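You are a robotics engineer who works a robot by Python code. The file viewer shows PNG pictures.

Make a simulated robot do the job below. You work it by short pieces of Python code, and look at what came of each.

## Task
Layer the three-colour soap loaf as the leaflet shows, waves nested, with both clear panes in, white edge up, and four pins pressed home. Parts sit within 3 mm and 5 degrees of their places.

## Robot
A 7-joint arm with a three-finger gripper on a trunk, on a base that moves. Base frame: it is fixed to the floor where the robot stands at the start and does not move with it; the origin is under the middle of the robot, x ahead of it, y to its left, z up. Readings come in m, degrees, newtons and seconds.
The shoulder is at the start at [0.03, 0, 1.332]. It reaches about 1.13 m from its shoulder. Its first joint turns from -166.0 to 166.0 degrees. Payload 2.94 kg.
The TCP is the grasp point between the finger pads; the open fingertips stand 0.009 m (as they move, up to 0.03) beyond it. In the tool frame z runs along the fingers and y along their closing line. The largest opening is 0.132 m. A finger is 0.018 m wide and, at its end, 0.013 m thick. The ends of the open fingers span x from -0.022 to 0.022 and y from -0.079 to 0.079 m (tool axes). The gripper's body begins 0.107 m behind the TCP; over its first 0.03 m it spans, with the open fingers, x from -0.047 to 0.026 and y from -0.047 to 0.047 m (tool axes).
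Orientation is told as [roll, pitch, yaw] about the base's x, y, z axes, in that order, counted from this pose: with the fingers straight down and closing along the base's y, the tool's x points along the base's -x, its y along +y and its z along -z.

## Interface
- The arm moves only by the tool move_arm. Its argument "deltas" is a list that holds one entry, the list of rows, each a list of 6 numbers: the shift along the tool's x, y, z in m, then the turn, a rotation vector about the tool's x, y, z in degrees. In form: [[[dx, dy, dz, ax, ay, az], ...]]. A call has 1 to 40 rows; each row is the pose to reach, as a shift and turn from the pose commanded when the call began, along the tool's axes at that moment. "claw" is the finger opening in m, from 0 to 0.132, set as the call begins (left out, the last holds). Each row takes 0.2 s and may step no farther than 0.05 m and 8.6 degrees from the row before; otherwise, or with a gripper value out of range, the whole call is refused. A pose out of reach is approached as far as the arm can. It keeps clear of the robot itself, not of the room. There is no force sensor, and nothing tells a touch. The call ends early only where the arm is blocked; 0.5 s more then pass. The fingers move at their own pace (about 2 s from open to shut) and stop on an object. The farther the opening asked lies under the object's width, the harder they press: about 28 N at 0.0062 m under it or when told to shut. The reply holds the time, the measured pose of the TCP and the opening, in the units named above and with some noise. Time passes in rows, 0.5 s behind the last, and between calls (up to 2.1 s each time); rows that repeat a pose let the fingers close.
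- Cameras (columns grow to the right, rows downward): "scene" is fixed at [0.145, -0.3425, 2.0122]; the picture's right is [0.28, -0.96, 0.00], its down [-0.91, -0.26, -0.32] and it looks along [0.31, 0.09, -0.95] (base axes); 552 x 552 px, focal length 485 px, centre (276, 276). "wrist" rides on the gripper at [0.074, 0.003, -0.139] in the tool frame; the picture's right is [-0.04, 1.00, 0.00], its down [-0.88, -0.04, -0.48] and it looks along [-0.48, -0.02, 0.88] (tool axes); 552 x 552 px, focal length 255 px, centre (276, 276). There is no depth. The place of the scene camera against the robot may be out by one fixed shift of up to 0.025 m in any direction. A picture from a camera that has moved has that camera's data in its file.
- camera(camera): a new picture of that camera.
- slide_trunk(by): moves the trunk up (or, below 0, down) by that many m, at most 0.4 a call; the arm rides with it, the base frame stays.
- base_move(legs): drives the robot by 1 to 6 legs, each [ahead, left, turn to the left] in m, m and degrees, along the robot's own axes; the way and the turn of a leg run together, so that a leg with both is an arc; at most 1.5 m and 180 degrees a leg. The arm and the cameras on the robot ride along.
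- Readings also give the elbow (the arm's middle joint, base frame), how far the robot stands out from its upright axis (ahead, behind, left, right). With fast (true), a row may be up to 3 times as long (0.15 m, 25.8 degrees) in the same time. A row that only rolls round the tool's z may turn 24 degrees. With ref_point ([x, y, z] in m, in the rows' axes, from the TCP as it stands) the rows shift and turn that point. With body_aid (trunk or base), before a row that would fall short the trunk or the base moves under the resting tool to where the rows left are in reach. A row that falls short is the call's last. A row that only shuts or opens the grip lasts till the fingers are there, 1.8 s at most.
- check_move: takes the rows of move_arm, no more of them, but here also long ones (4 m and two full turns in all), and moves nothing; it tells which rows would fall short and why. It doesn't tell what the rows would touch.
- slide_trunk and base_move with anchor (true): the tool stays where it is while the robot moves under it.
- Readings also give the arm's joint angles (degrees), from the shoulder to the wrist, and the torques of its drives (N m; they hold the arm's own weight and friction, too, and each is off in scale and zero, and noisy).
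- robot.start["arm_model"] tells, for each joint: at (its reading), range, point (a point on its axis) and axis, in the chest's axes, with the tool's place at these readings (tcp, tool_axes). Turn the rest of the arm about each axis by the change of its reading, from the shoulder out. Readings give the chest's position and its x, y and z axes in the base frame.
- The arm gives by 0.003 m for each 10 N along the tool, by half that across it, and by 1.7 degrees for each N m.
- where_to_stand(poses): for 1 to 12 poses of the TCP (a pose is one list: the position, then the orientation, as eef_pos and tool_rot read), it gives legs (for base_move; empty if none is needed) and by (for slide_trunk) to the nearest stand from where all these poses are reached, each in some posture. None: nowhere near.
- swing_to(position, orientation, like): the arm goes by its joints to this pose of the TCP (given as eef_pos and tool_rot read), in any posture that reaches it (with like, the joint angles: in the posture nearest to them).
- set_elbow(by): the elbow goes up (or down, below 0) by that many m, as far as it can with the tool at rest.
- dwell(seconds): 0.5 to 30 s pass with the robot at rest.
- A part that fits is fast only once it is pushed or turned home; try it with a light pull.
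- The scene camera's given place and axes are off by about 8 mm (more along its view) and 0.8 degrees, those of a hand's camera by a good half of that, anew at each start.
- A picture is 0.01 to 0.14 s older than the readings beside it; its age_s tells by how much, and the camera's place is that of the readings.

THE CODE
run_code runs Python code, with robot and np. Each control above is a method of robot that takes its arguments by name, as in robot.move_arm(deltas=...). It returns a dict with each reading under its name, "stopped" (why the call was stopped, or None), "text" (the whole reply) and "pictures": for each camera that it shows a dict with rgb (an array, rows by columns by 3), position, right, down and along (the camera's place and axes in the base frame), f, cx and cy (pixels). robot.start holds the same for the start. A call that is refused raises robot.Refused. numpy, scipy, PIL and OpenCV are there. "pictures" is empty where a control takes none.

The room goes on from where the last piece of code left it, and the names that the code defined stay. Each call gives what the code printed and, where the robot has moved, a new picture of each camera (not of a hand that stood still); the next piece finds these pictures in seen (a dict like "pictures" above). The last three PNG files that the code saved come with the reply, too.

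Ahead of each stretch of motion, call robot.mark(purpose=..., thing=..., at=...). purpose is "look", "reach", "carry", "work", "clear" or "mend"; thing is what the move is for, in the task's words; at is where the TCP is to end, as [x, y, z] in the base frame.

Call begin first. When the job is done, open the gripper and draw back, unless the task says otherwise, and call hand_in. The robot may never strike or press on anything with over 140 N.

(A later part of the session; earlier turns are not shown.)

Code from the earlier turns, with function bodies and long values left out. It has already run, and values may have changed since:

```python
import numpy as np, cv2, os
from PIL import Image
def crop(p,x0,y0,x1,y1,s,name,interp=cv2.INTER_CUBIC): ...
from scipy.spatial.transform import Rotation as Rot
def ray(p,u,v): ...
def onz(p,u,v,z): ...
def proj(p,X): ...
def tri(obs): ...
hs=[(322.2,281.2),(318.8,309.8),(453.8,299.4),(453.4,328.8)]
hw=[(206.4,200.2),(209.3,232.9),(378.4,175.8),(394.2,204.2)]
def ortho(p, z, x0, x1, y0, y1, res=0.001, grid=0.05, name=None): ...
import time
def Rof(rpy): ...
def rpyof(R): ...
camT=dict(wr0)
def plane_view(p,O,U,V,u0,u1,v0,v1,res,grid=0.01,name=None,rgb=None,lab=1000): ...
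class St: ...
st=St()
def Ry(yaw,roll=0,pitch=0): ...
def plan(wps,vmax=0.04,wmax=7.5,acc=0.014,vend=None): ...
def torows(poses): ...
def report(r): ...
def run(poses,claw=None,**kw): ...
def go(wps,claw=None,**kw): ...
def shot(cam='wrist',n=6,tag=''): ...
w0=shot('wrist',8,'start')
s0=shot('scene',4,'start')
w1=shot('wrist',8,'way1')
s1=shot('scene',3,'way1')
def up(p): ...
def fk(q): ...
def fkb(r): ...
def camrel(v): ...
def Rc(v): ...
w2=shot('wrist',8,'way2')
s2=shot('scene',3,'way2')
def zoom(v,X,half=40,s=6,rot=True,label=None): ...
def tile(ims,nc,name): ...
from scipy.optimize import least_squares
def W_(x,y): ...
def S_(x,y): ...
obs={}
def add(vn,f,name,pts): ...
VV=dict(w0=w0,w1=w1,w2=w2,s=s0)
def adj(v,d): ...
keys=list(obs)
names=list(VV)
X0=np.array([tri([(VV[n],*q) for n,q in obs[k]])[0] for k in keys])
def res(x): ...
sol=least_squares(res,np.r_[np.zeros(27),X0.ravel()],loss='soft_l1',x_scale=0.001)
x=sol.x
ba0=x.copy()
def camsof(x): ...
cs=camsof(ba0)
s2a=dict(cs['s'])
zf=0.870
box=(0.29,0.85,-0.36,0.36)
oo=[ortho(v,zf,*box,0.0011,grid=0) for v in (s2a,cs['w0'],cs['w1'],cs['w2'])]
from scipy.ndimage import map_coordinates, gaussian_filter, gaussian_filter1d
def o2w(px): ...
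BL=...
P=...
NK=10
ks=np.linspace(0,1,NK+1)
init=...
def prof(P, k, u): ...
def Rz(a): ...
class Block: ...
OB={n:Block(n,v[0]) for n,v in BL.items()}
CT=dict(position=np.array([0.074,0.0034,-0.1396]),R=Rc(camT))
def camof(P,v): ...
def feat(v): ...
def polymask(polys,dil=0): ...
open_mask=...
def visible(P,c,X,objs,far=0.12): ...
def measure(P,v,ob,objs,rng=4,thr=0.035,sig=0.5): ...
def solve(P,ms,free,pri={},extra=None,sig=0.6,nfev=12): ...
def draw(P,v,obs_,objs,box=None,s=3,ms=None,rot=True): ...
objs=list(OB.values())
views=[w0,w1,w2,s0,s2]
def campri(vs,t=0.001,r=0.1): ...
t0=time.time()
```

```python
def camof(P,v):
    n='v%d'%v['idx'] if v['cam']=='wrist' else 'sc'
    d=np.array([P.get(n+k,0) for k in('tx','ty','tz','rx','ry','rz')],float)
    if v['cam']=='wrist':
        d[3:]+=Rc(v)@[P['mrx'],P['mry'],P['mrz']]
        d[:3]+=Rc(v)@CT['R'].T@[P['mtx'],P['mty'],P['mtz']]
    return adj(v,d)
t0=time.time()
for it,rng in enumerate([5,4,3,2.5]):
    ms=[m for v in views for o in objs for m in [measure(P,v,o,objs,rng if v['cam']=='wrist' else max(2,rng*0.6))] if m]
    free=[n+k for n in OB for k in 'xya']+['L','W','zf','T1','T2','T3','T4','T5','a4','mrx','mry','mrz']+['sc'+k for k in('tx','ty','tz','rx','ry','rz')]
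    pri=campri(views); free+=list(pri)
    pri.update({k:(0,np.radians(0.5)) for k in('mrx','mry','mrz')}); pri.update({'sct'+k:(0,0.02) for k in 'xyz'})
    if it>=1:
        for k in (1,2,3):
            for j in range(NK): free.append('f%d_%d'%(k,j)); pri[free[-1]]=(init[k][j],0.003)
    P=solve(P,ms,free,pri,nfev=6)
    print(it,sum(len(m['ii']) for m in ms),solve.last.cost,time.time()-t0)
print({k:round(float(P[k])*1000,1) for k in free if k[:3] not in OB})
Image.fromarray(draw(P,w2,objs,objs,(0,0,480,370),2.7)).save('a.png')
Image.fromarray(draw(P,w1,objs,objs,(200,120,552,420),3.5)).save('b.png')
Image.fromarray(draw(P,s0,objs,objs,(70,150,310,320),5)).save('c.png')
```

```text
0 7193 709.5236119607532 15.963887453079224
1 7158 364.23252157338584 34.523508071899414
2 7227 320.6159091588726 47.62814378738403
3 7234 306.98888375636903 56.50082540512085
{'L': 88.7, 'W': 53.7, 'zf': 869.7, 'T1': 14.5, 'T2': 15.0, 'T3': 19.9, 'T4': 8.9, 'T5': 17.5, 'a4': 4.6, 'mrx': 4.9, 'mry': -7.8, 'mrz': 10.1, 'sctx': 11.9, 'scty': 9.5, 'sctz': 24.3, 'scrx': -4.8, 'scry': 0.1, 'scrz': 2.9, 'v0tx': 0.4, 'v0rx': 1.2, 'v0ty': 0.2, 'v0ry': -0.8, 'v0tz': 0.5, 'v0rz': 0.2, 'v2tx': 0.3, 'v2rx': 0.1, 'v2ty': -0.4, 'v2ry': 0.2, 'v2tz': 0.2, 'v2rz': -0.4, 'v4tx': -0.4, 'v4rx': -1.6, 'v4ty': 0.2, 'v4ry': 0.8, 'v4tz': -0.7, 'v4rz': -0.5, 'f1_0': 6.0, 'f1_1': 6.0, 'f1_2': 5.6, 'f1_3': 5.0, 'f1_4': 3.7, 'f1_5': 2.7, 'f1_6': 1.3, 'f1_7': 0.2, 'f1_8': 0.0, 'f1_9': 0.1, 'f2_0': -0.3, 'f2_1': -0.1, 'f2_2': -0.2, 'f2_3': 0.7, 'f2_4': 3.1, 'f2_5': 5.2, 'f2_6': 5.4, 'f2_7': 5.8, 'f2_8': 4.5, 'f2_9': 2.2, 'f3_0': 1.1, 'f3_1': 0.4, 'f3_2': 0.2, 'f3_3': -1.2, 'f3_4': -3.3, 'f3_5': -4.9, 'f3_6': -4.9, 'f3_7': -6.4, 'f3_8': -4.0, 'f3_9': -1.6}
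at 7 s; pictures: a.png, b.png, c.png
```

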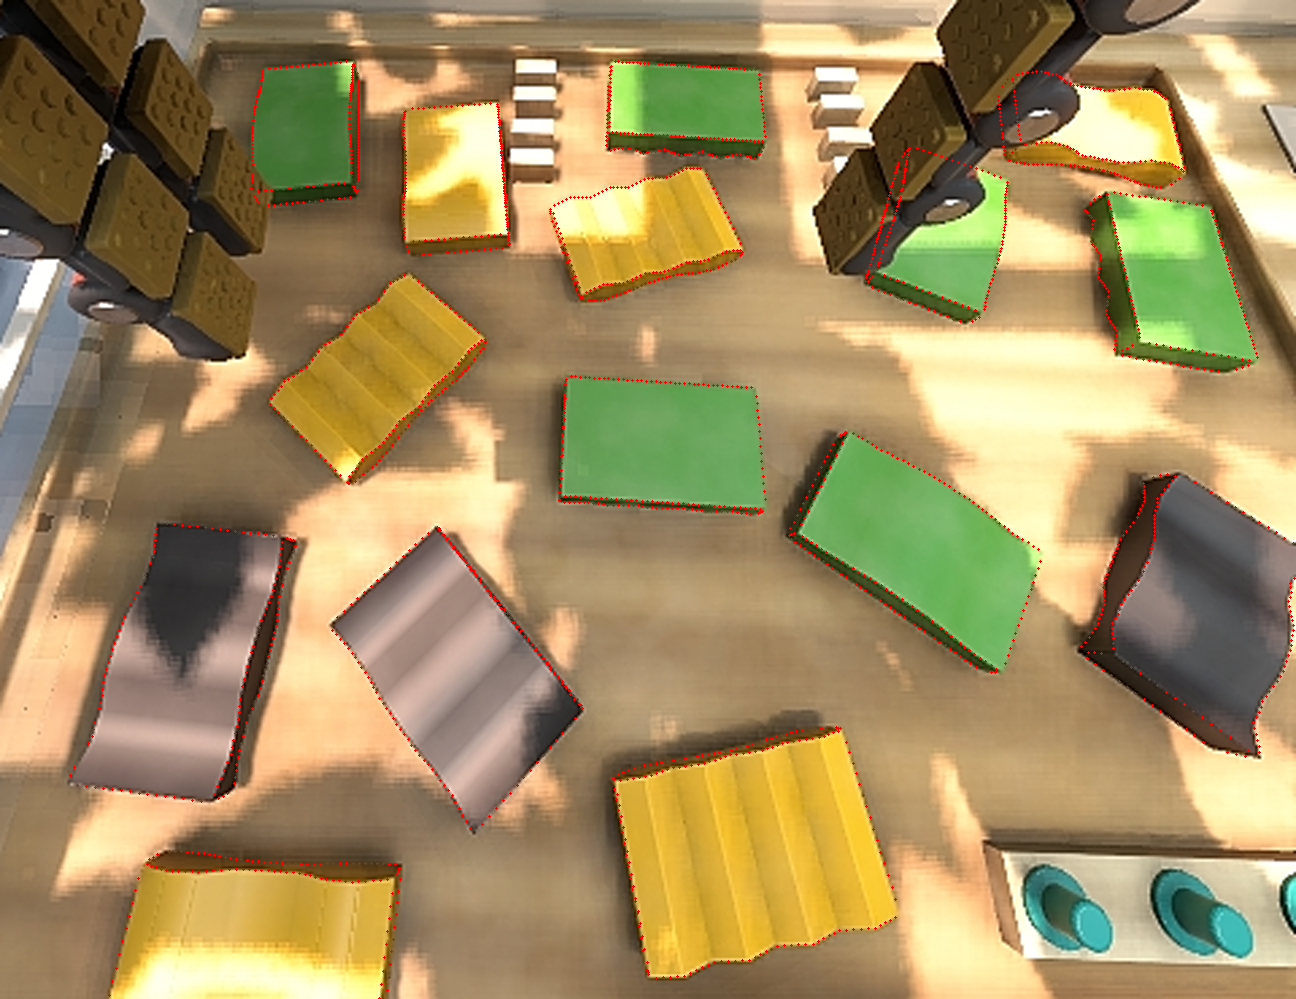

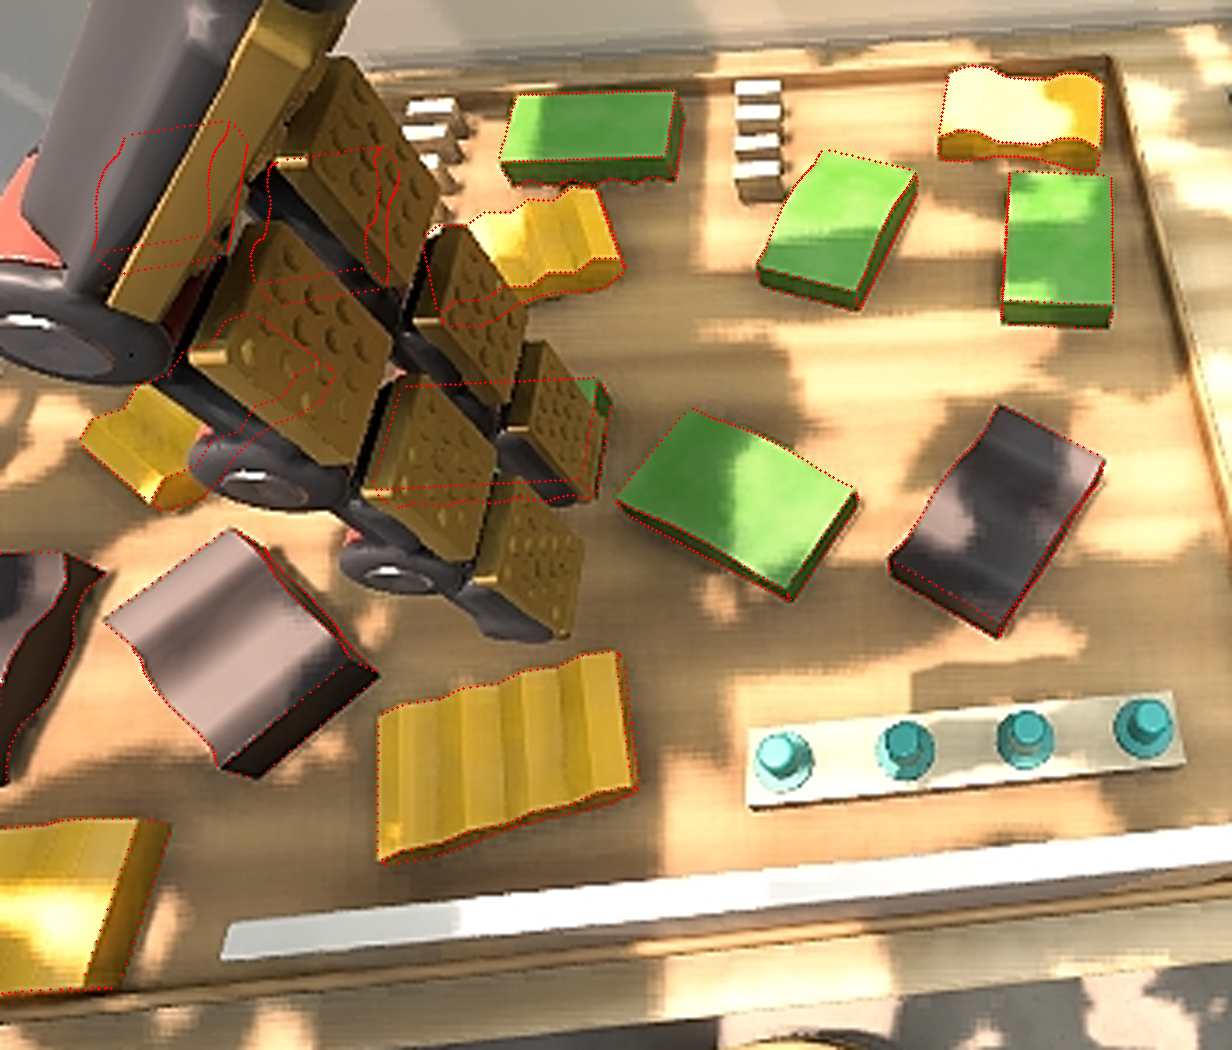

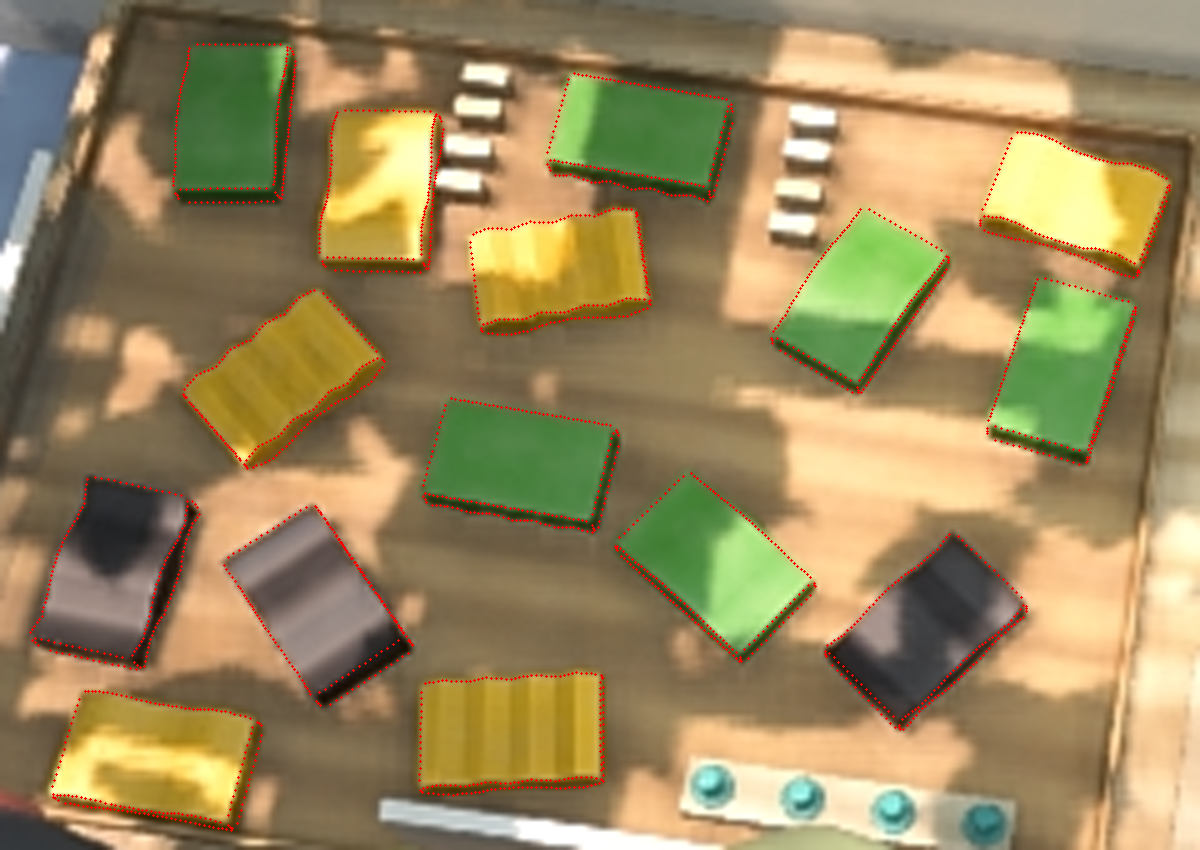

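```python
def seg(a,b,n,trim=0.08):
    a=np.array(a,float);b=np.array(b,float);t=np.linspace(trim,1-trim,n)[:,None]
    return a+(b-a)*t,np.tile(b-a+1e-12,(n,1))
def circ(c,r,n=16):
    t=np.arange(n)*2*np.pi/n
    return np.array(c)+r*np.c_[np.cos(t),np.sin(t),0*t],np.c_[-np.sin(t),np.cos(t),0*t]
def boxedges(lo,hi,ns):
    out=[]
    for ax in range(3):
        o=[a for a in range(3) if a!=ax]
        for i in(lo,hi):
            for j in(lo,hi):
                a=np.zeros(3);b=np.zeros(3);a[ax]=lo[ax];b[ax]=hi[ax];a[o[0]]=b[o[0]]=i[o[0]];a[o[1]]=b[o[1]]=j[o[1]]
                out.append(seg(a,b,ns[ax],0.5/ns[ax]))
    return out
def inbox(Y,lo,hi,m=0.00015): return np.all((Y>np.array(lo)+m)&(Y<np.array(hi)-m),axis=-1)
class Shape:
    def geom(s,P):
        o,R=s.frame(P); l=s.local(P); return np.vstack([a for a,b in l])@R.T+o,np.vstack([b for a,b in l])@R.T
class Mould(Shape):
    name='mould'
    def frame(s,P): return np.array([P['Mx'],P['My'],P['Mz']]),Rz(P['Ma'])
    def local(s,P):
        i,t,w,h,g,gw,gd=[P[k] for k in('Mi','Mt','Mw','Mh','Mg','Mgw','Mgd')]
        l=boxedges((-P['Mpl'],-P['Mpw'],-P['Mpt']),(P['Mpl'],P['Mpw'],0),(50,20,2))
        for sg in(-1,1):
            pl=[(i,-w),(i,-g-gw/2),(i+gd,-g-gw/2),(i+gd,-g+gw/2),(i,-g+gw/2),(i,g-gw/2),(i+gd,g-gw/2),(i+gd,g+gw/2),(i,g+gw/2),(i,w),(i+t,w),(i+t,-w)]
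            ns=[3,2,2,2,20,2,2,2,3,8,30,8]
            for k in range(12):
                a=pl[k];b=pl[(k+1)%12]
                for z in(0,h): l.append(seg((sg*a[0],a[1],z),(sg*b[0],b[1],z),ns[k],0.7/(ns[k]+0.4)))
                l.append(seg((sg*a[0],a[1],0),(sg*a[0],a[1],h),14))
            for sy in(-1,1): l.append(circ((sg*P['Mhx'],sy*P['Mhy'],h),P['Mhr'],10))
        return l
    def inside(s,P,X):
        o,R=s.frame(P); Y=(X-o)@R; A=Y.copy(); A[...,:2]=np.abs(A[...,:2])
        i,t,w,h,g,gw,gd=[P[k] for k in('Mi','Mt','Mw','Mh','Mg','Mgw','Mgd')]
        return inbox(Y,(-P['Mpl'],-P['Mpw'],-P['Mpt']),(P['Mpl'],P['Mpw'],0))|(inbox(A,(i,-1,-0.001),(i+t,w,h))&~inbox(A,(0,g-gw/2,-1),(i+gd,g+gw/2,1),-0.00015))
M=Mould()
# start values from the holes
cS=camof(P,s0); c0=camof(P,w0); c1=camof(P,w1)
H=np.array([tri([(cS,*a),(c0,552-b[0],552-b[1])]+([(c1,*W_(1032,490))] if i==1 else []))[0] for i,(a,b) in enumerate(zip(hs,hw))]); print(H)
d=(H[0]+H[1]-H[2]-H[3])/2
P.update(Mx=H[:,0].mean(),My=H[:,1].mean(),Ma=np.arctan2(d[1],d[0]),Mz=0.879,Mh=H[:,2].mean()-0.879,Mi=0.135,Mt=0.030,Mw=0.051,Mg=0.034,Mgw=0.010,Mgd=0.008,Mpl=0.178,Mpw=0.063,Mpt=0.011,Mhx=np.linalg.norm(d)/2,Mhy=0.034,Mhr=0.003)
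tile([draw(P,w0,[M],[M],(130,260,370,400),5),draw(P,s2,[M],[M],(295,265,470,360),6.5)],1,'a.png')
Image.fromarray(draw(P,w1,[M],[M],(0,185,190,335),6)).save('b.png')
```

```text
[[ 0.5232 -0.3432  0.9662]
 [ 0.4539 -0.3529  0.9671]
 [ 0.5656 -0.6449  0.9658]
 [ 0.4972 -0.6551  0.9658]]
at 7 s; pictures: a.png, b.png
```

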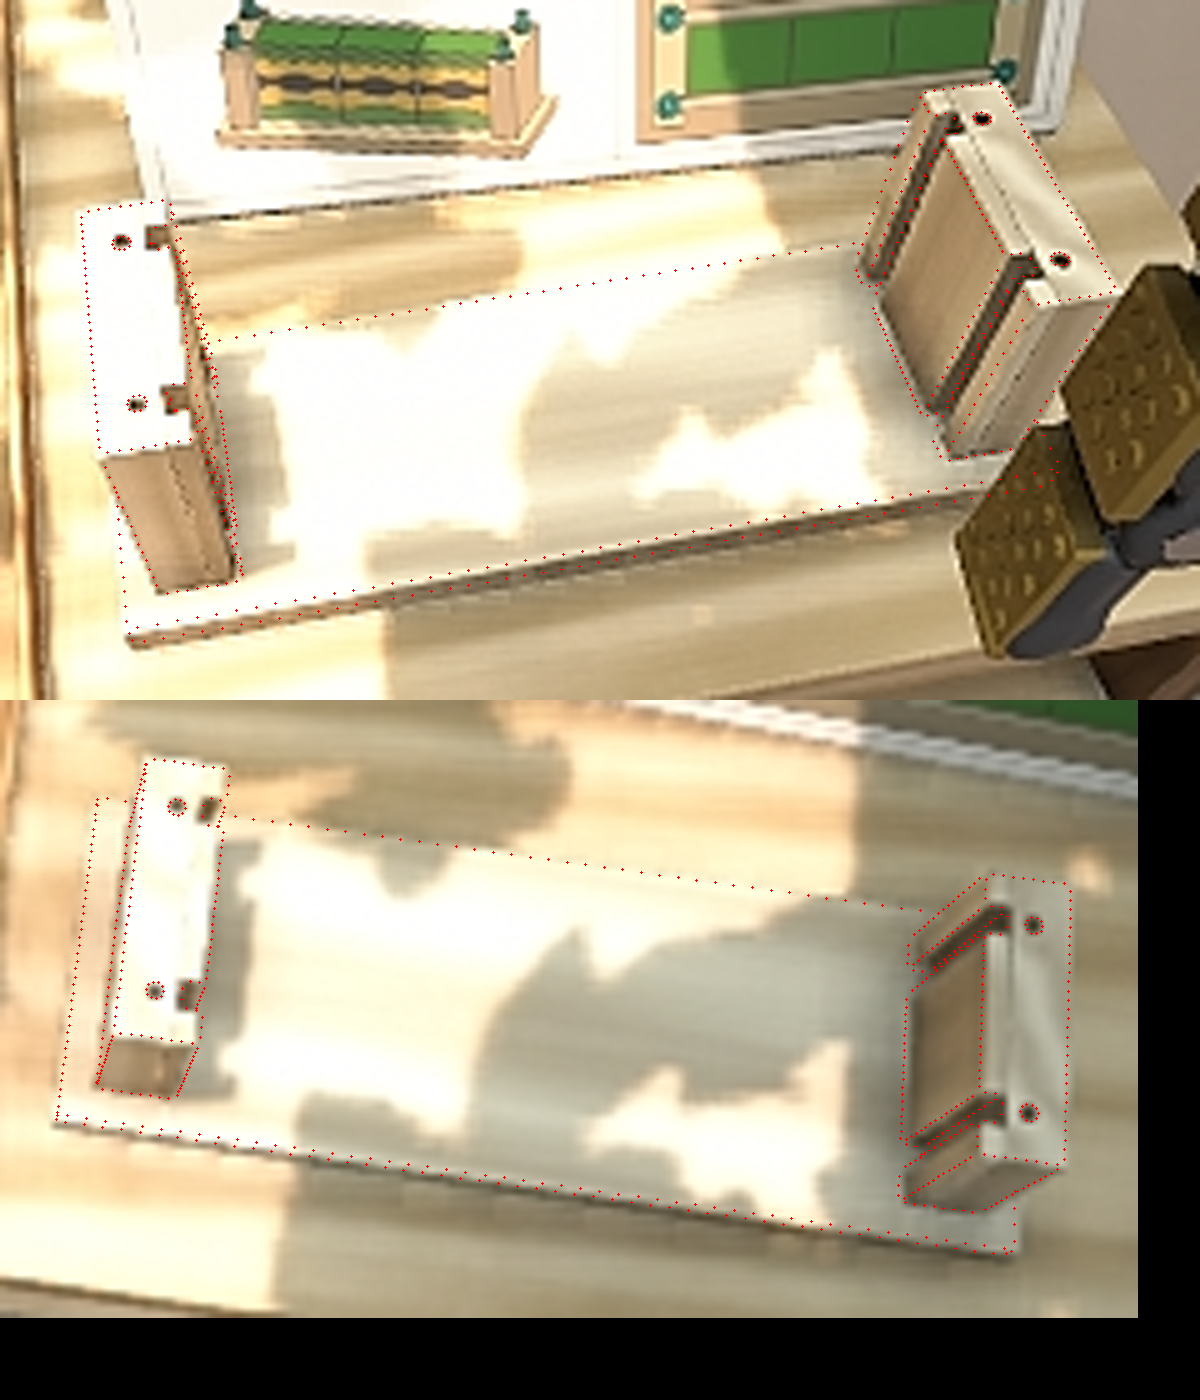

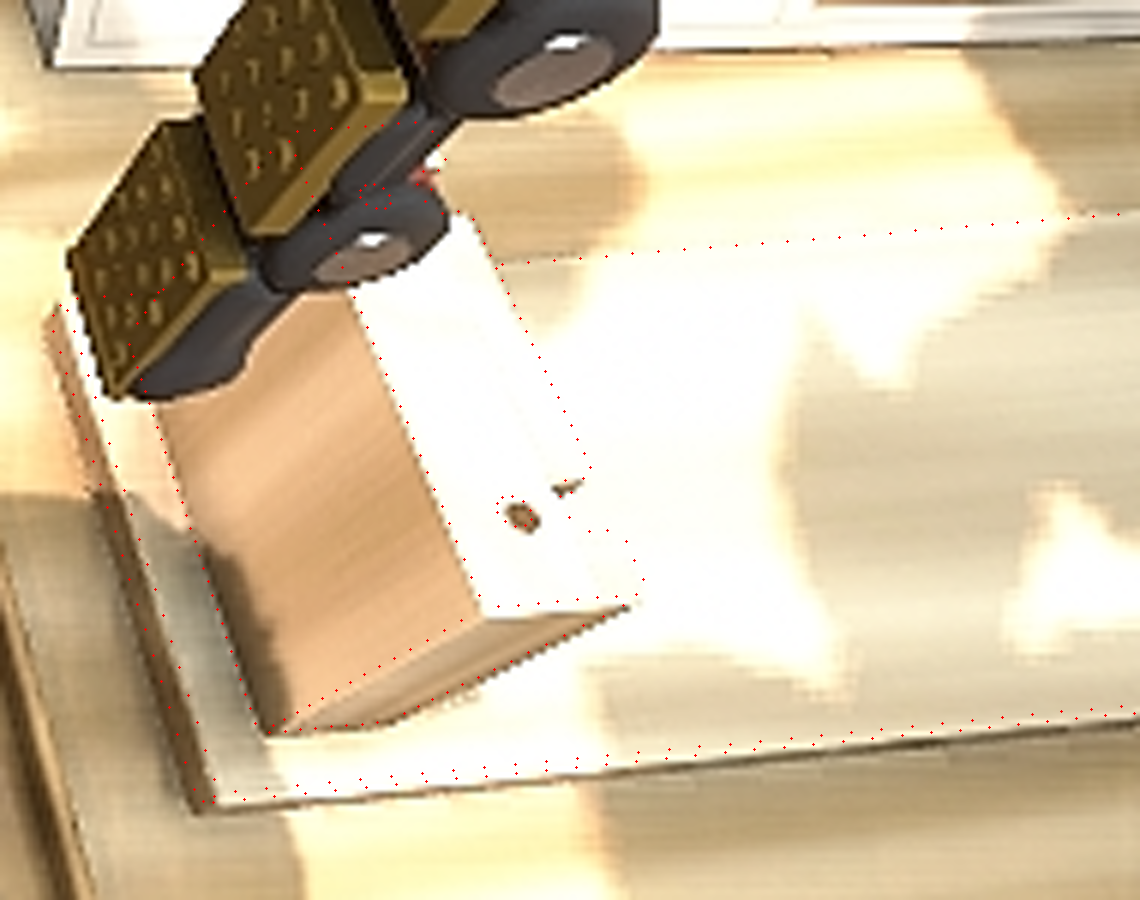

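```python
Mk=['Mx','My','Mz','Ma','Mi','Mt','Mw','Mh','Mg','Mgw','Mgd','Mpl','Mpw','Mpt','Mhx','Mhy','Mhr']
views=[w0,w1,w2,s0,s2]
msb=[m for v in views for o in objs for m in [measure(P,v,o,objs,2.5 if v['cam']=='wrist' else 2)] if m]
for it,rng in enumerate([4,3,2]):
    msm=[m for v in (w0,w1,s2) for m in [measure(P,v,M,[M],rng if v['cam']=='wrist' else 2,thr=0.025)] if m]
    pri={k:(P[k],0.003) for k in Mk}
    if it<2: P=solve(P,msm,Mk,pri)
    else:
        free=Mk+[n+k for n in OB for k in 'xya']+['L','W','zf','mrx','mry','mrz']+['sc'+k for k in('tx','ty','tz','rx','ry','rz')]
        pri.update(campri(views)); free+=list(campri(views)); pri.update({k:(0,np.radians(0.5)) for k in('mrx','mry','mrz')})
        P=solve(P,msm+msb,free,pri,nfev=6)
print({k:round(float(P[k])*1000,1) for k in free if k[:3] not in OB}, np.degrees(P['Ma']))
c0,c1,c2,cS=[camof(P,v) for v in(w0,w1,w2,s0)]
cS1=camof(P,s1);cS2=camof(P,s2)
crop(w2,400,0,552,300,4,'a.png')
crop(s2,35,160,110,335,7,'b.png')
crop(w1,170,135,500,235,4,'c.png')
```

```text
{'Mx': 508.3, 'My': -498.7, 'Mz': 880.7, 'Ma': 1711.8, 'Mi': 136.5, 'Mt': 29.1, 'Mw': 51.6, 'Mh': 86.4, 'Mg': 34.3, 'Mgw': 11.2, 'Mgd': 7.8, 'Mpl': 179.5, 'Mpw': 64.5, 'Mpt': 0.7, 'Mhx': 151.9, 'Mhy': 34.3, 'Mhr': 2.4, 'L': 88.7, 'W': 53.7, 'zf': 869.6, 'mrx': 5.7, 'mry': -7.2, 'mrz': 10.0, 'sctx': 11.0, 'scty': 9.1, 'sctz': 23.9, 'scrx': -4.2, 'scry': -0.2, 'scrz': 2.6, 'v0tx': 0.3, 'v0rx': 1.0, 'v0ty': 0.2, 'v0ry': -1.2, 'v0tz': 0.4, 'v0rz': 0.6, 'v2tx': 0.2, 'v2rx': 0.3, 'v2ty': -0.6, 'v2ry': 0.2, 'v2tz': 0.2, 'v2rz': -0.2, 'v4tx': -0.5, 'v4rx': -1.7, 'v4ty': 0.4, 'v4ry': 0.9, 'v4tz': -0.6, 'v4rz': -0.9} 98.07837035334175
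at 7 s; pictures: a.png, b.png, c.png
```

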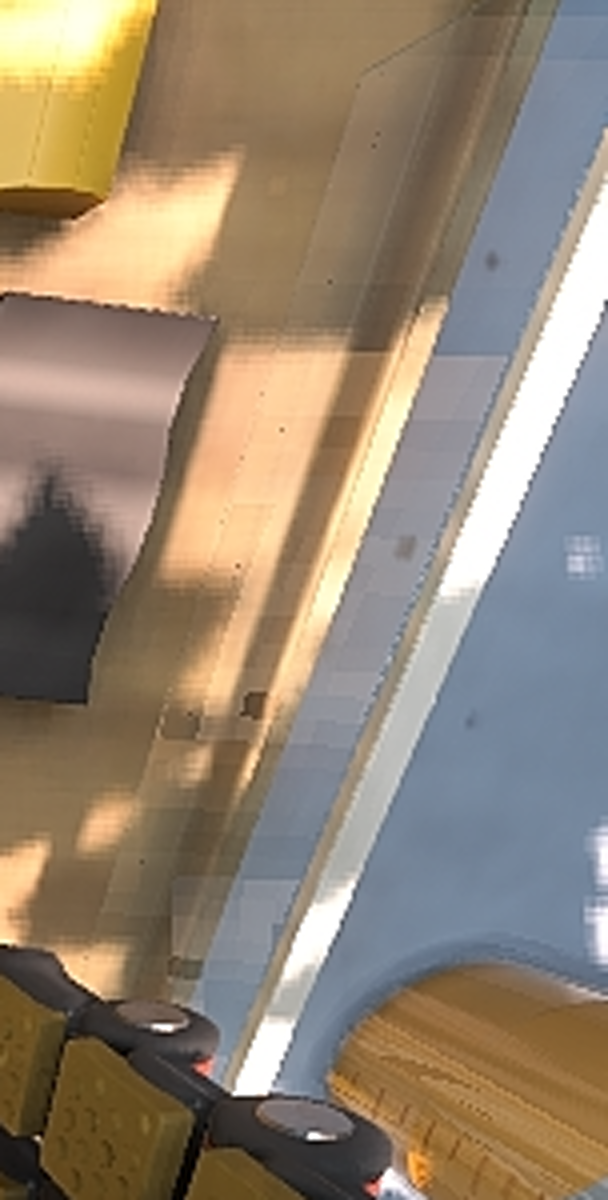

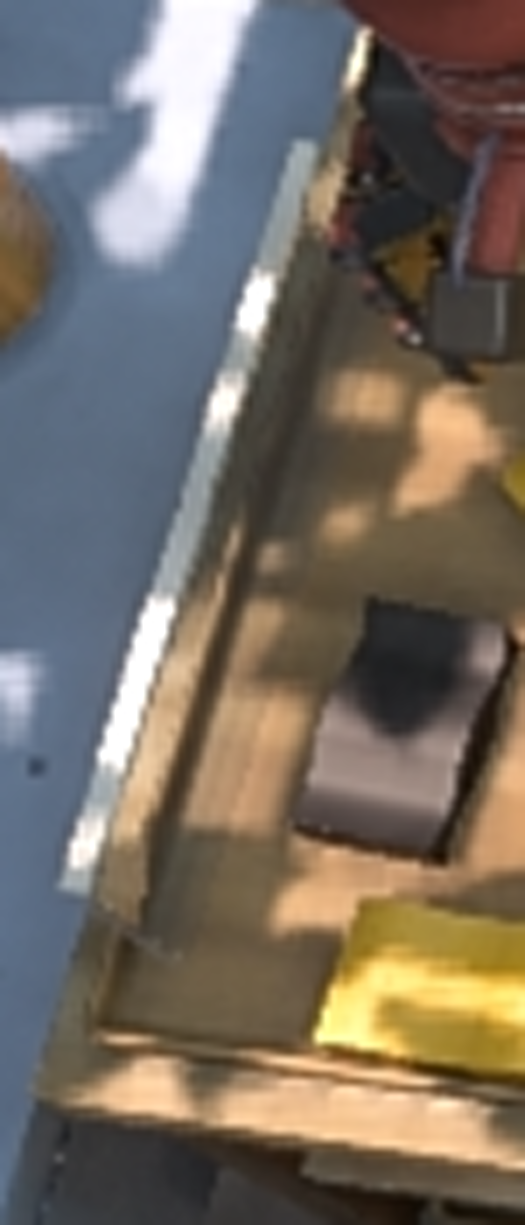

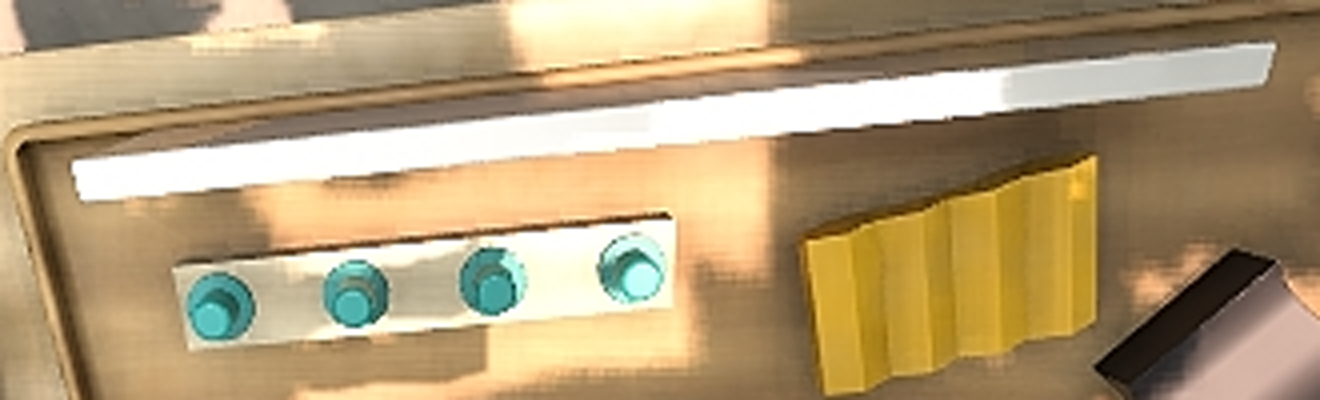

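```python
P['Mpt']=0.010
class Pane(Shape):
    def __init__(s,n): s.name=n; s.full=False
    def frame(s,P):   # origin: middle of the top face
        n=s.name; return np.array([P[n+'x'],P[n+'y'],P[n+'z']]),Rz(P[n+'a'])@Rot.from_rotvec([P.get(n+'r',0),P.get(n+'p',0),0]).as_matrix()
    def local(s,P):
        l=boxedges((-P['PL']/2,-P['PT']/2,-P['PS']),(P['PL']/2,P['PT']/2,0),(60,3,2))
        if s.full: l+=boxedges((-P['PL']/2,-P['PT']/2,-P['PH']),(P['PL']/2,P['PT']/2,-P['PS']),(60,3,20))
        return l
    def inside(s,P,X):
        o,R=s.frame(P); return inbox((X-o)@R,(-P['PL']/2,-P['PT']/2,-P['PS']),(P['PL']/2,P['PT']/2,0))
class Pin(Shape):
    def __init__(s,n): s.name=n; s.shaft=False
    def frame(s,P):   # origin: underside of the collar
        n=s.name; return np.array([P[n+'x'],P[n+'y'],P[n+'z']]),Rot.from_rotvec([P.get(n+'r',0),P.get(n+'p',0),0]).as_matrix()
    def local(s,P): return [circ((0,0,P['NH']),P['Nr'],20),circ((0,0,P['Nc']),P['NR'],28),circ((0,0,0),P['NR'],28)]
    def inside(s,P,X,m=0.00015):
        o,R=s.frame(P); Y=(X-o)@R; r=np.hypot(Y[...,0],Y[...,1]); z=Y[...,2]
        return ((r<P['Nr']-m)&(z>0)&(z<P['NH']-m))|((r<P['NR']-m)&(z>m)&(z<P['Nc']-m))
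class Box(Shape):
    def __init__(s,n,dk=None,ns=(8,8,3)): s.name=n; s.dk=dk or n; s.ns=ns
    def frame(s,P): n=s.name; return np.array([P[n+'x'],P[n+'y'],P['zf']]),Rz(P[n+'a'])
    def ext(s,P): n=s.dk; return (-P[n+'l']/2,-P[n+'w']/2,0),(P[n+'l']/2,P[n+'w']/2,P[n+'h'])
    def local(s,P): return boxedges(*s.ext(P),s.ns)
    def inside(s,P,X): o,R=s.frame(P); return inbox((X-o)@R,*s.ext(P))
class Rim(Shape):
    name='rim'
    def frame(s,P): return np.array([P['Rx'],P['Ry'],P['zf']]),Rz(P['Ra'])
    def local(s,P):
        a,b,h,t=P['Rl'],P['Rw'],P['Rh'],P['Rt']
        return boxedges((-a,-b,0),(a,b,h),(70,60,1))+[e for e in boxedges((-a-t,-b-t,h),(a+t,b+t,h),(70,60,1))[:8:2]]
    def inside(s,P,X):
        o,R=s.frame(P); Y=(X-o)@R; a,b,h,t=P['Rl'],P['Rw'],P['Rh'],P['Rt']
        return inbox(Y,(-a-t,-b-t,-0.003),(a+t,b+t,h))&~inbox(Y,(-a,-b,-1),(a,b,1),-0.00015)
# front pane from w1 and the scene
A=tri([(c1,170+75/4,135+180/4),(cS2,270.3,328.5)]);B=tri([(c1,170+1271/4,135+63/4),(cS2,146.3,312.3)]);print(A,B)
zt=(A[0][2]+B[0][2])/2
d=B[0]-A[0]; c=(A[0]+B[0])/2
P.update(PFx=c[0],PFy=c[1],PFz=zt,PFa=np.arctan2(d[1],d[0]),PL=np.linalg.norm(d),PT=0.009,PS=0.004,PH=zt-P['zf'])
A=onz(cS2,35+305/7,160+140/7,zt);B=onz(cS2,35+73/7,160+890/7,zt);print(A,B,np.linalg.norm(A-B))
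d=A-B;c=(A+B)/2
P.update(PLx=c[0],PLy=c[1],PLz=zt,PLa=np.arctan2(d[1],d[0]))
PF,PLf=Pane('PF'),Pane('PL')
pins=[Pin('N%d'%i) for i in range(4)]
P.update(NH=0.020,Nr=0.005,NR=0.009,Nc=0.003)
for i,q in enumerate([(513,592),(594,584),(675,576),(756,570)]):
    X=onz(c1,*W_(*q),0.9); P['N%dx'%i],P['N%dy'%i],P['N%dz'%i]=X[0],X[1],0.880
A=np.array([onz(c1,170+a/4,135+b/4,0.88) for a,b in[(174,267),(190,349),(673,305),(672,217)]]);print(A)
P.update(Hx=A[:,0].mean(),Hy=A[:,1].mean(),Ha=P['Ma'],Hl=0.16,Hw=0.028,Hh=0.010)
HB=Box('H',ns=(40,8,2))
teeth=[]
for i,q in enumerate([(422,159),(427,192),(434,232),(438,267),(721,117),(726,150),(732,191),(737,225)]):
    c=o2w(q); P.update({'K%dx'%i:c[0],'K%dy'%i:c[1],'K%da'%i:P['Ma']}); teeth.append(Box('K%d'%i,'K',(6,2,3)))
P.update(Kl=0.025,Kw=0.009,Kh=0.016)
cs_=np.array([o2w(q) for q in[(90,183),(1056,42)]]); print(cs_)
A=np.array([onz(cS2,u,v,0.879) for u,v in[(96.5,152),(307.5,177.5),(289,340),(49.5,307)]]);print(A)
d=A[0]+A[3]-A[1]-A[2]
P.update(Rx=A[:,0].mean(),Ry=A[:,1].mean(),Ra=np.arctan2(d[1],d[0]),Rl=np.linalg.norm(d)/4,Rw=np.linalg.norm(A[0]+A[1]-A[2]-A[3])/4,Rh=0.009,Rt=0.004)
RM=Rim()
others=[PF,PLf,HB,RM]+pins+teeth
allobj=objs+others+[M]
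for rng in(4,3,2):
    ms=[m for v in (w0,w1,w2,s0,s2) for o in others for m in [measure(P,v,o,allobj,rng if v['cam']=='wrist' else 2,thr=0.03)] if m]
    free=[a+b for a in('PF','PL') for b in'xyza']+['PL','PT','PS','NH','Nr','NR','Nc','Hx','Hy','Ha','Hl','Hw','Hh','Kl','Kw','Kh','Rx','Ry','Ra','Rl','Rw','Rh','Rt']+['N%d%s'%(i,k) for i in range(4) for k in 'xyz']+['K%d%s'%(i,k) for i in range(8) for k in 'xy']
    P=solve(P,ms,free,{k:(P[k],0.004 if k[-1]!='a' else 0.03) for k in free},nfev=6)
print({k:round(float(P[k])*1000,1) for k in free})
Image.fromarray(draw(P,w2,others,allobj,(0,0,552,370),2.4)).save('a.png')
Image.fromarray(draw(P,w1,others,allobj,(165,120,552,420),3.3)).save('b.png')
```

```text
(array([ 0.3821, -0.2578,  0.9548]), [array([-0.15,  1.62]), array([-0.31,  0.61])]) (array([0.3407, 0.0263, 0.9535]), [array([-0.11, -0.34]), array([-0.04, -0.15])])
[0.6137 0.3139 0.9541] [0.3308 0.2735 0.9541] 0.2858378650365757
[[ 0.417  -0.2518  0.88  ]
 [ 0.4443 -0.2482  0.88  ]
 [ 0.4214 -0.0862  0.88  ]
 [ 0.3934 -0.0911  0.88  ]]
[[ 0.7402  0.346 ]
 [ 0.8248 -0.2336]]
[[ 0.74    0.3469  0.879 ]
 [ 0.8271 -0.2314  0.879 ]
 [ 0.3852 -0.3041  0.879 ]
 [ 0.2988  0.2842  0.879 ]]
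{'PFx': 361.3, 'PFy': -115.6, 'PFz': 953.9, 'PFa': 1710.5, 'PLx': 472.6, 'PLy': 294.8, 'PLz': 951.9, 'PLa': 136.8, 'PL': 286.8, 'PT': 9.8, 'PS': 3.9, 'NH': 18.5, 'Nr': 6.2, 'NR': 10.7, 'Nc': 0.0, 'Hx': 418.7, 'Hy': -169.0, 'Ha': 1712.6, 'Hl': 162.5, 'Hw': 28.1, 'Hh': 13.2, 'Kl': 23.8, 'Kw': 11.0, 'Kh': 18.6, 'Rx': 561.8, 'Ry': 24.1, 'Ra': 1713.8, 'Rl': 294.6, 'Rw': 224.1, 'Rh': 11.1, 'Rt': 2.7, 'N0x': 409.4, 'N0y': -102.2, 'N0z': 883.7, 'N1x': 415.7, 'N1y': -146.9, 'N1z': 883.5, 'N2x': 422.1, 'N2y': -191.4, 'N2z': 883.4, 'N3x': 427.4, 'N3y': -235.2, 'N3z': 888.2, 'K0x': 753.0, 'K0y': 143.0, 'K1x': 732.0, 'K1y': 140.0, 'K2x': 708.7, 'K2y': 137.1, 'K3x': 687.3, 'K3y': 137.6, 'K4x': 778.4, 'K4y': -34.9, 'K5x': 757.4, 'K5y': -38.1, 'K6x': 733.9, 'K6y': -41.3, 'K7x': 713.2, 'K7y': -44.3}
at 7 s; pictures: a.png, b.png
```

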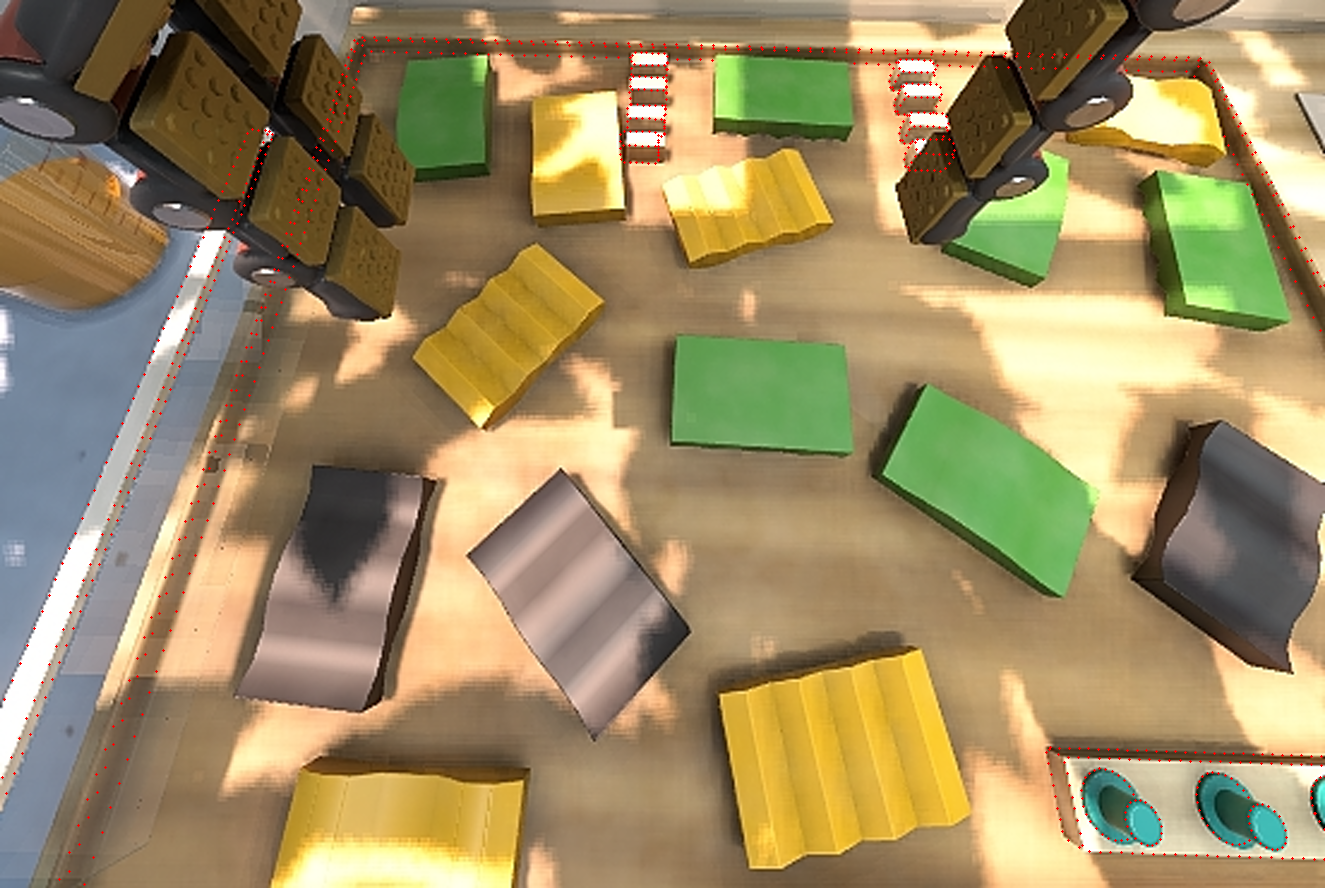

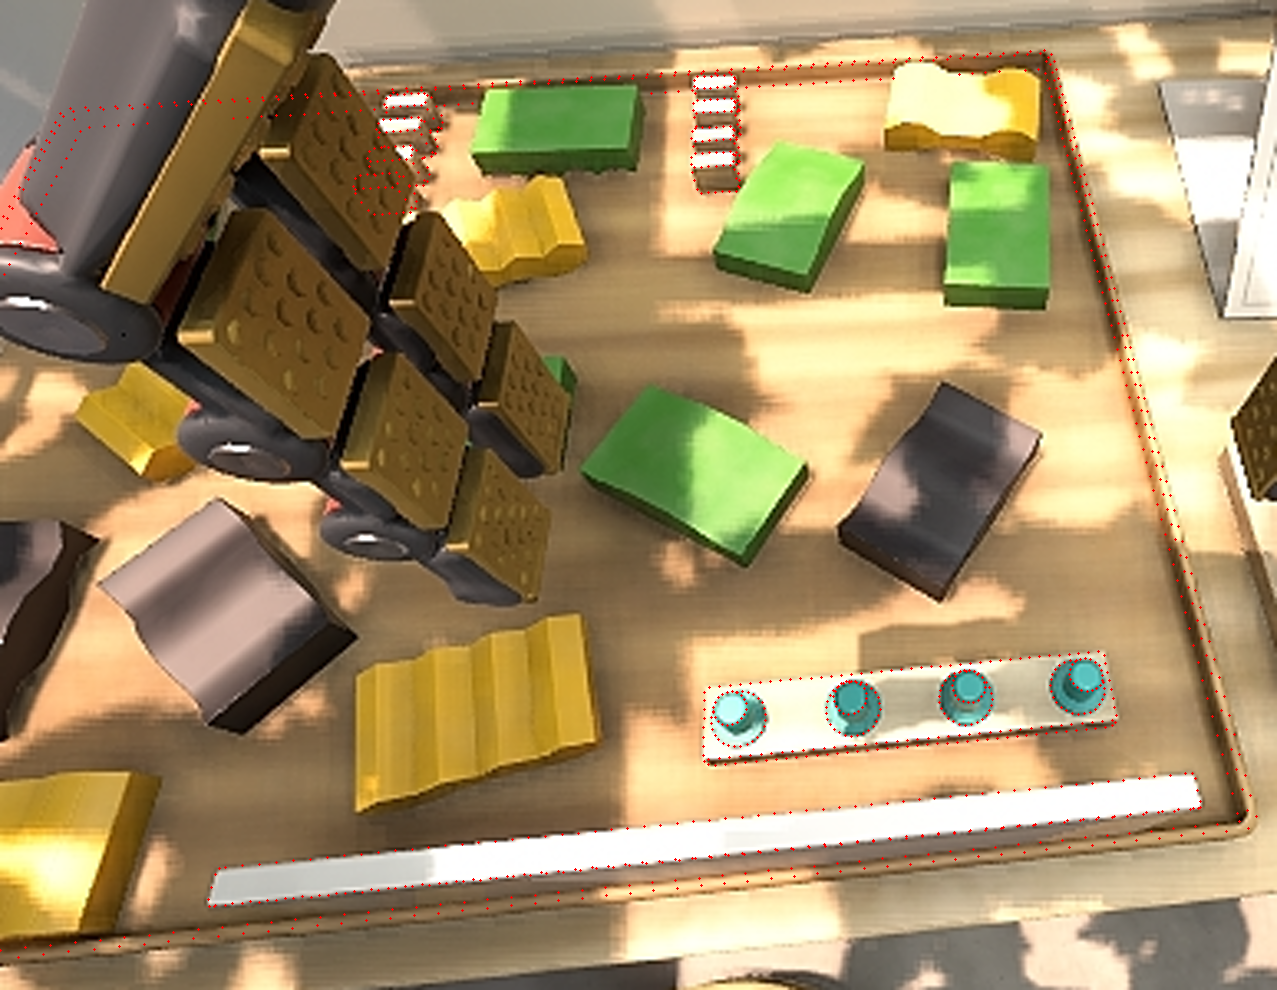

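```python
for n in OB: print(n,round(P[n+'x'],4),round(P[n+'y'],4),round(np.degrees(P[n+'a']),1))
n='G1a'; x,y,a=P[n+'x'],P[n+'y'],np.degrees(P[n+'a'])
go([((x,y,1.05),Ry(a),0.09),((x,y,0.945),Ry(a))],claw=0.074)
w3=shot('wrist',8,'pre G1a'); s3=shot('scene',3)
print(st.last['text']); print(w3['position']-Rc(w3)@CT['R'].T@CT['position']-st.p, np.degrees(Rot.from_matrix(Rc(w3)@CT['R'].T@st.R.T).as_rotvec()))
Image.fromarray(draw(P,w3,allobj,allobj,(0,0,552,552),2.3,rot=False)).save('a.png')
```

```text
G1a 0.6912 0.2668 16.2
G1b 0.6853 -0.0909 -15.6
G1c 0.5213 -0.065 64.3
Y2a 0.6747 0.175 15.2
Y2b 0.7711 -0.1842 86.9
Y2c 0.3464 0.1666 97.1
D3a 0.4317 0.2245 4.0
D3b 0.4442 0.1198 52.7
D3c 0.5174 -0.1789 -29.4
Y4a 0.556 0.183 -31.2
Y4b 0.6549 0.0663 116.7
Y4c 0.4082 0.0026 109.8
G5a 0.7437 0.0524 95.7
G5b 0.6754 -0.2044 -0.9
G5c 0.5451 0.048 96.2
t 9.4 pos [0.6905, 0.267, 0.9454] rot [-0.4, 0.1, 16.2] gap 0.0739 err mm [-0.7  0.2  0.4] deg [-0.41 -0.02 -0.  ] stopped None
t: 9.4
eef_pos: [0.6905, 0.267, 0.9454]
tool_rot: [-0.4, 0.1, 16.2]
finger_gap: 0.0739
joint angles: [-22.2, 49.7, 24.5, 63.7, -0.6, 41.8, 6.4]
joint torques: [-0.09, -30.31, -27.53, -13.91, 0.13, 0.11, -0.05]
elbow: [0.3982, 0.151, 1.4976]
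joints allow a turn about the tool's z of: [160.0, -170.0]
trunk travel left (down, up): [-0.395, 0.145]
robot x, y, heading: [-0.0022, 0.0044, -0.0]
stands out: [0.754, 0.27, 0.329, 0.27]
chest position: [0.0081, 0.0047, 1.3309]
chest axes: [[1.0, 0.0, -0.0062], [0.0, 1.0, -0.0033], [0.0062, 0.0033, 1.0]]
[-0.0003  0.0018 -0.0007] [-0.2643 -0.0368  0.112 ]
at 9 s; pictures: scene, wrist, a.png
```

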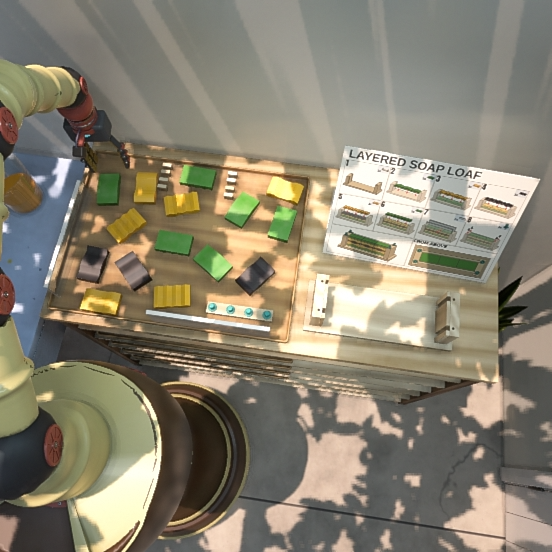

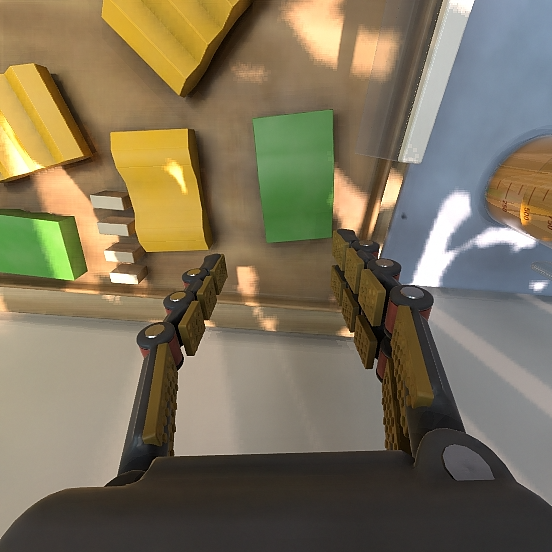

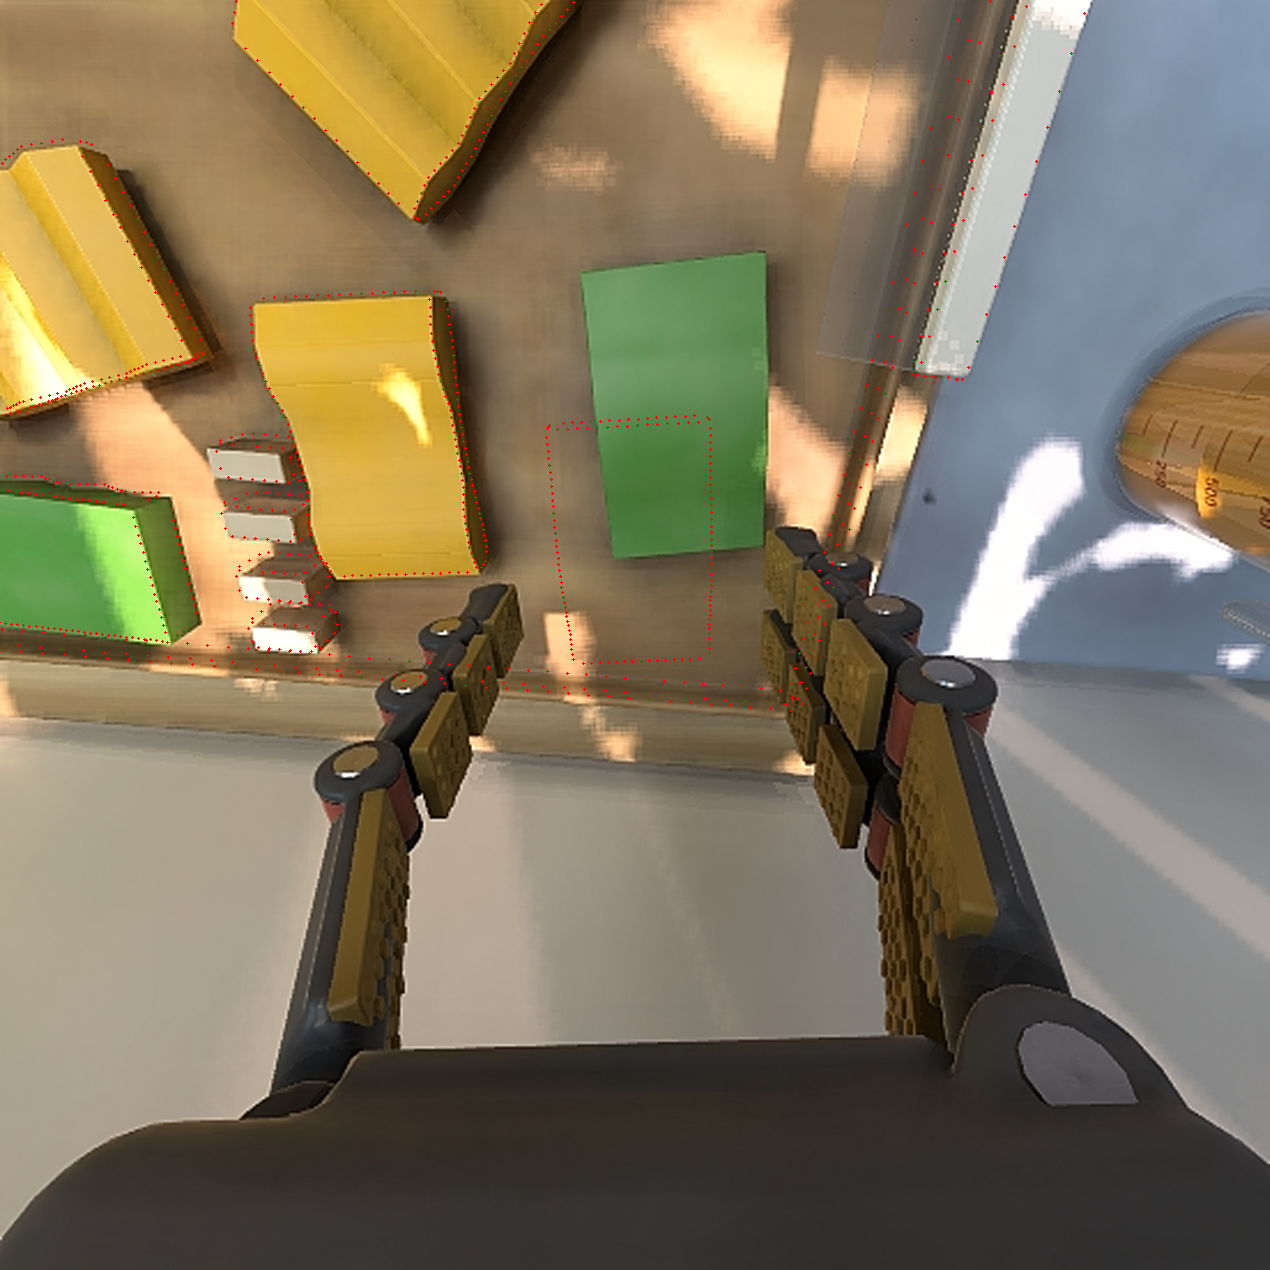

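```python
c3=camof(P,w3)
A=np.array([onz(c3,a/2.3,b/2.3,0.8842) for a,b in[(582,272),(767,252),(764,546),(616,558)]]);print(A)
P['G1ax'],P['G1ay']=A[:,0].mean(),A[:,1].mean()
d=A[2]+A[3]-A[0]-A[1]; P['G1aa']=np.arctan2(d[1],d[0]); print(A.mean(0),np.degrees(P['G1aa']))
df=np.abs(s3['rgb'].astype(int)-s2['rgb'].astype(int)).max(2); df0=np.abs(s3['rgb'].astype(int)-s0['rgb'].astype(int)).max(2)
crop(np.clip(np.minimum(df,df0)*4,0,255).astype(np.uint8),0,100,552,420,2.3,'a.png')
def toolcam(P,v):  # the wrist camera in the tool frame
    R=Rot.from_rotvec(CT['R']@[P['mrx'],P['mry'],P['mrz']]).as_matrix()@CT['R']
    return dict(rgb=v['rgb'],position=CT['position']+[P['mtx'],P['mty'],P['mtz']],right=R[:,0],down=R[:,1],along=R[:,2],f=v['f'],cx=276,cy=276)
def fingerview(P,v,name=None,h=0.1):
    c=toolcam(P,v)
    a=plane_view(c,[0.009,0,0],[0,1,0],[0,0,1],-h,0,-0.13,0.05,0.00016)
    b=plane_view(c,[0.022,0,0],[0,1,0],[0,0,1],0,h,-0.13,0.05,0.00016)
    o=np.hstack([a,b])
    if name: Image.fromarray(o).save(name)
    return o
fingerview(P,w3,'b.png'); fingerview(P,w2,'c.png');
```

```text
[[0.6101 0.2321 0.8842]
 [0.5933 0.2828 0.8842]
 [0.6773 0.3108 0.8842]
 [0.6938 0.2604 0.8842]]
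[0.6436 0.2715 0.8842] 18.554935694484413
at 9 s; pictures: a.png, b.png, c.png
```

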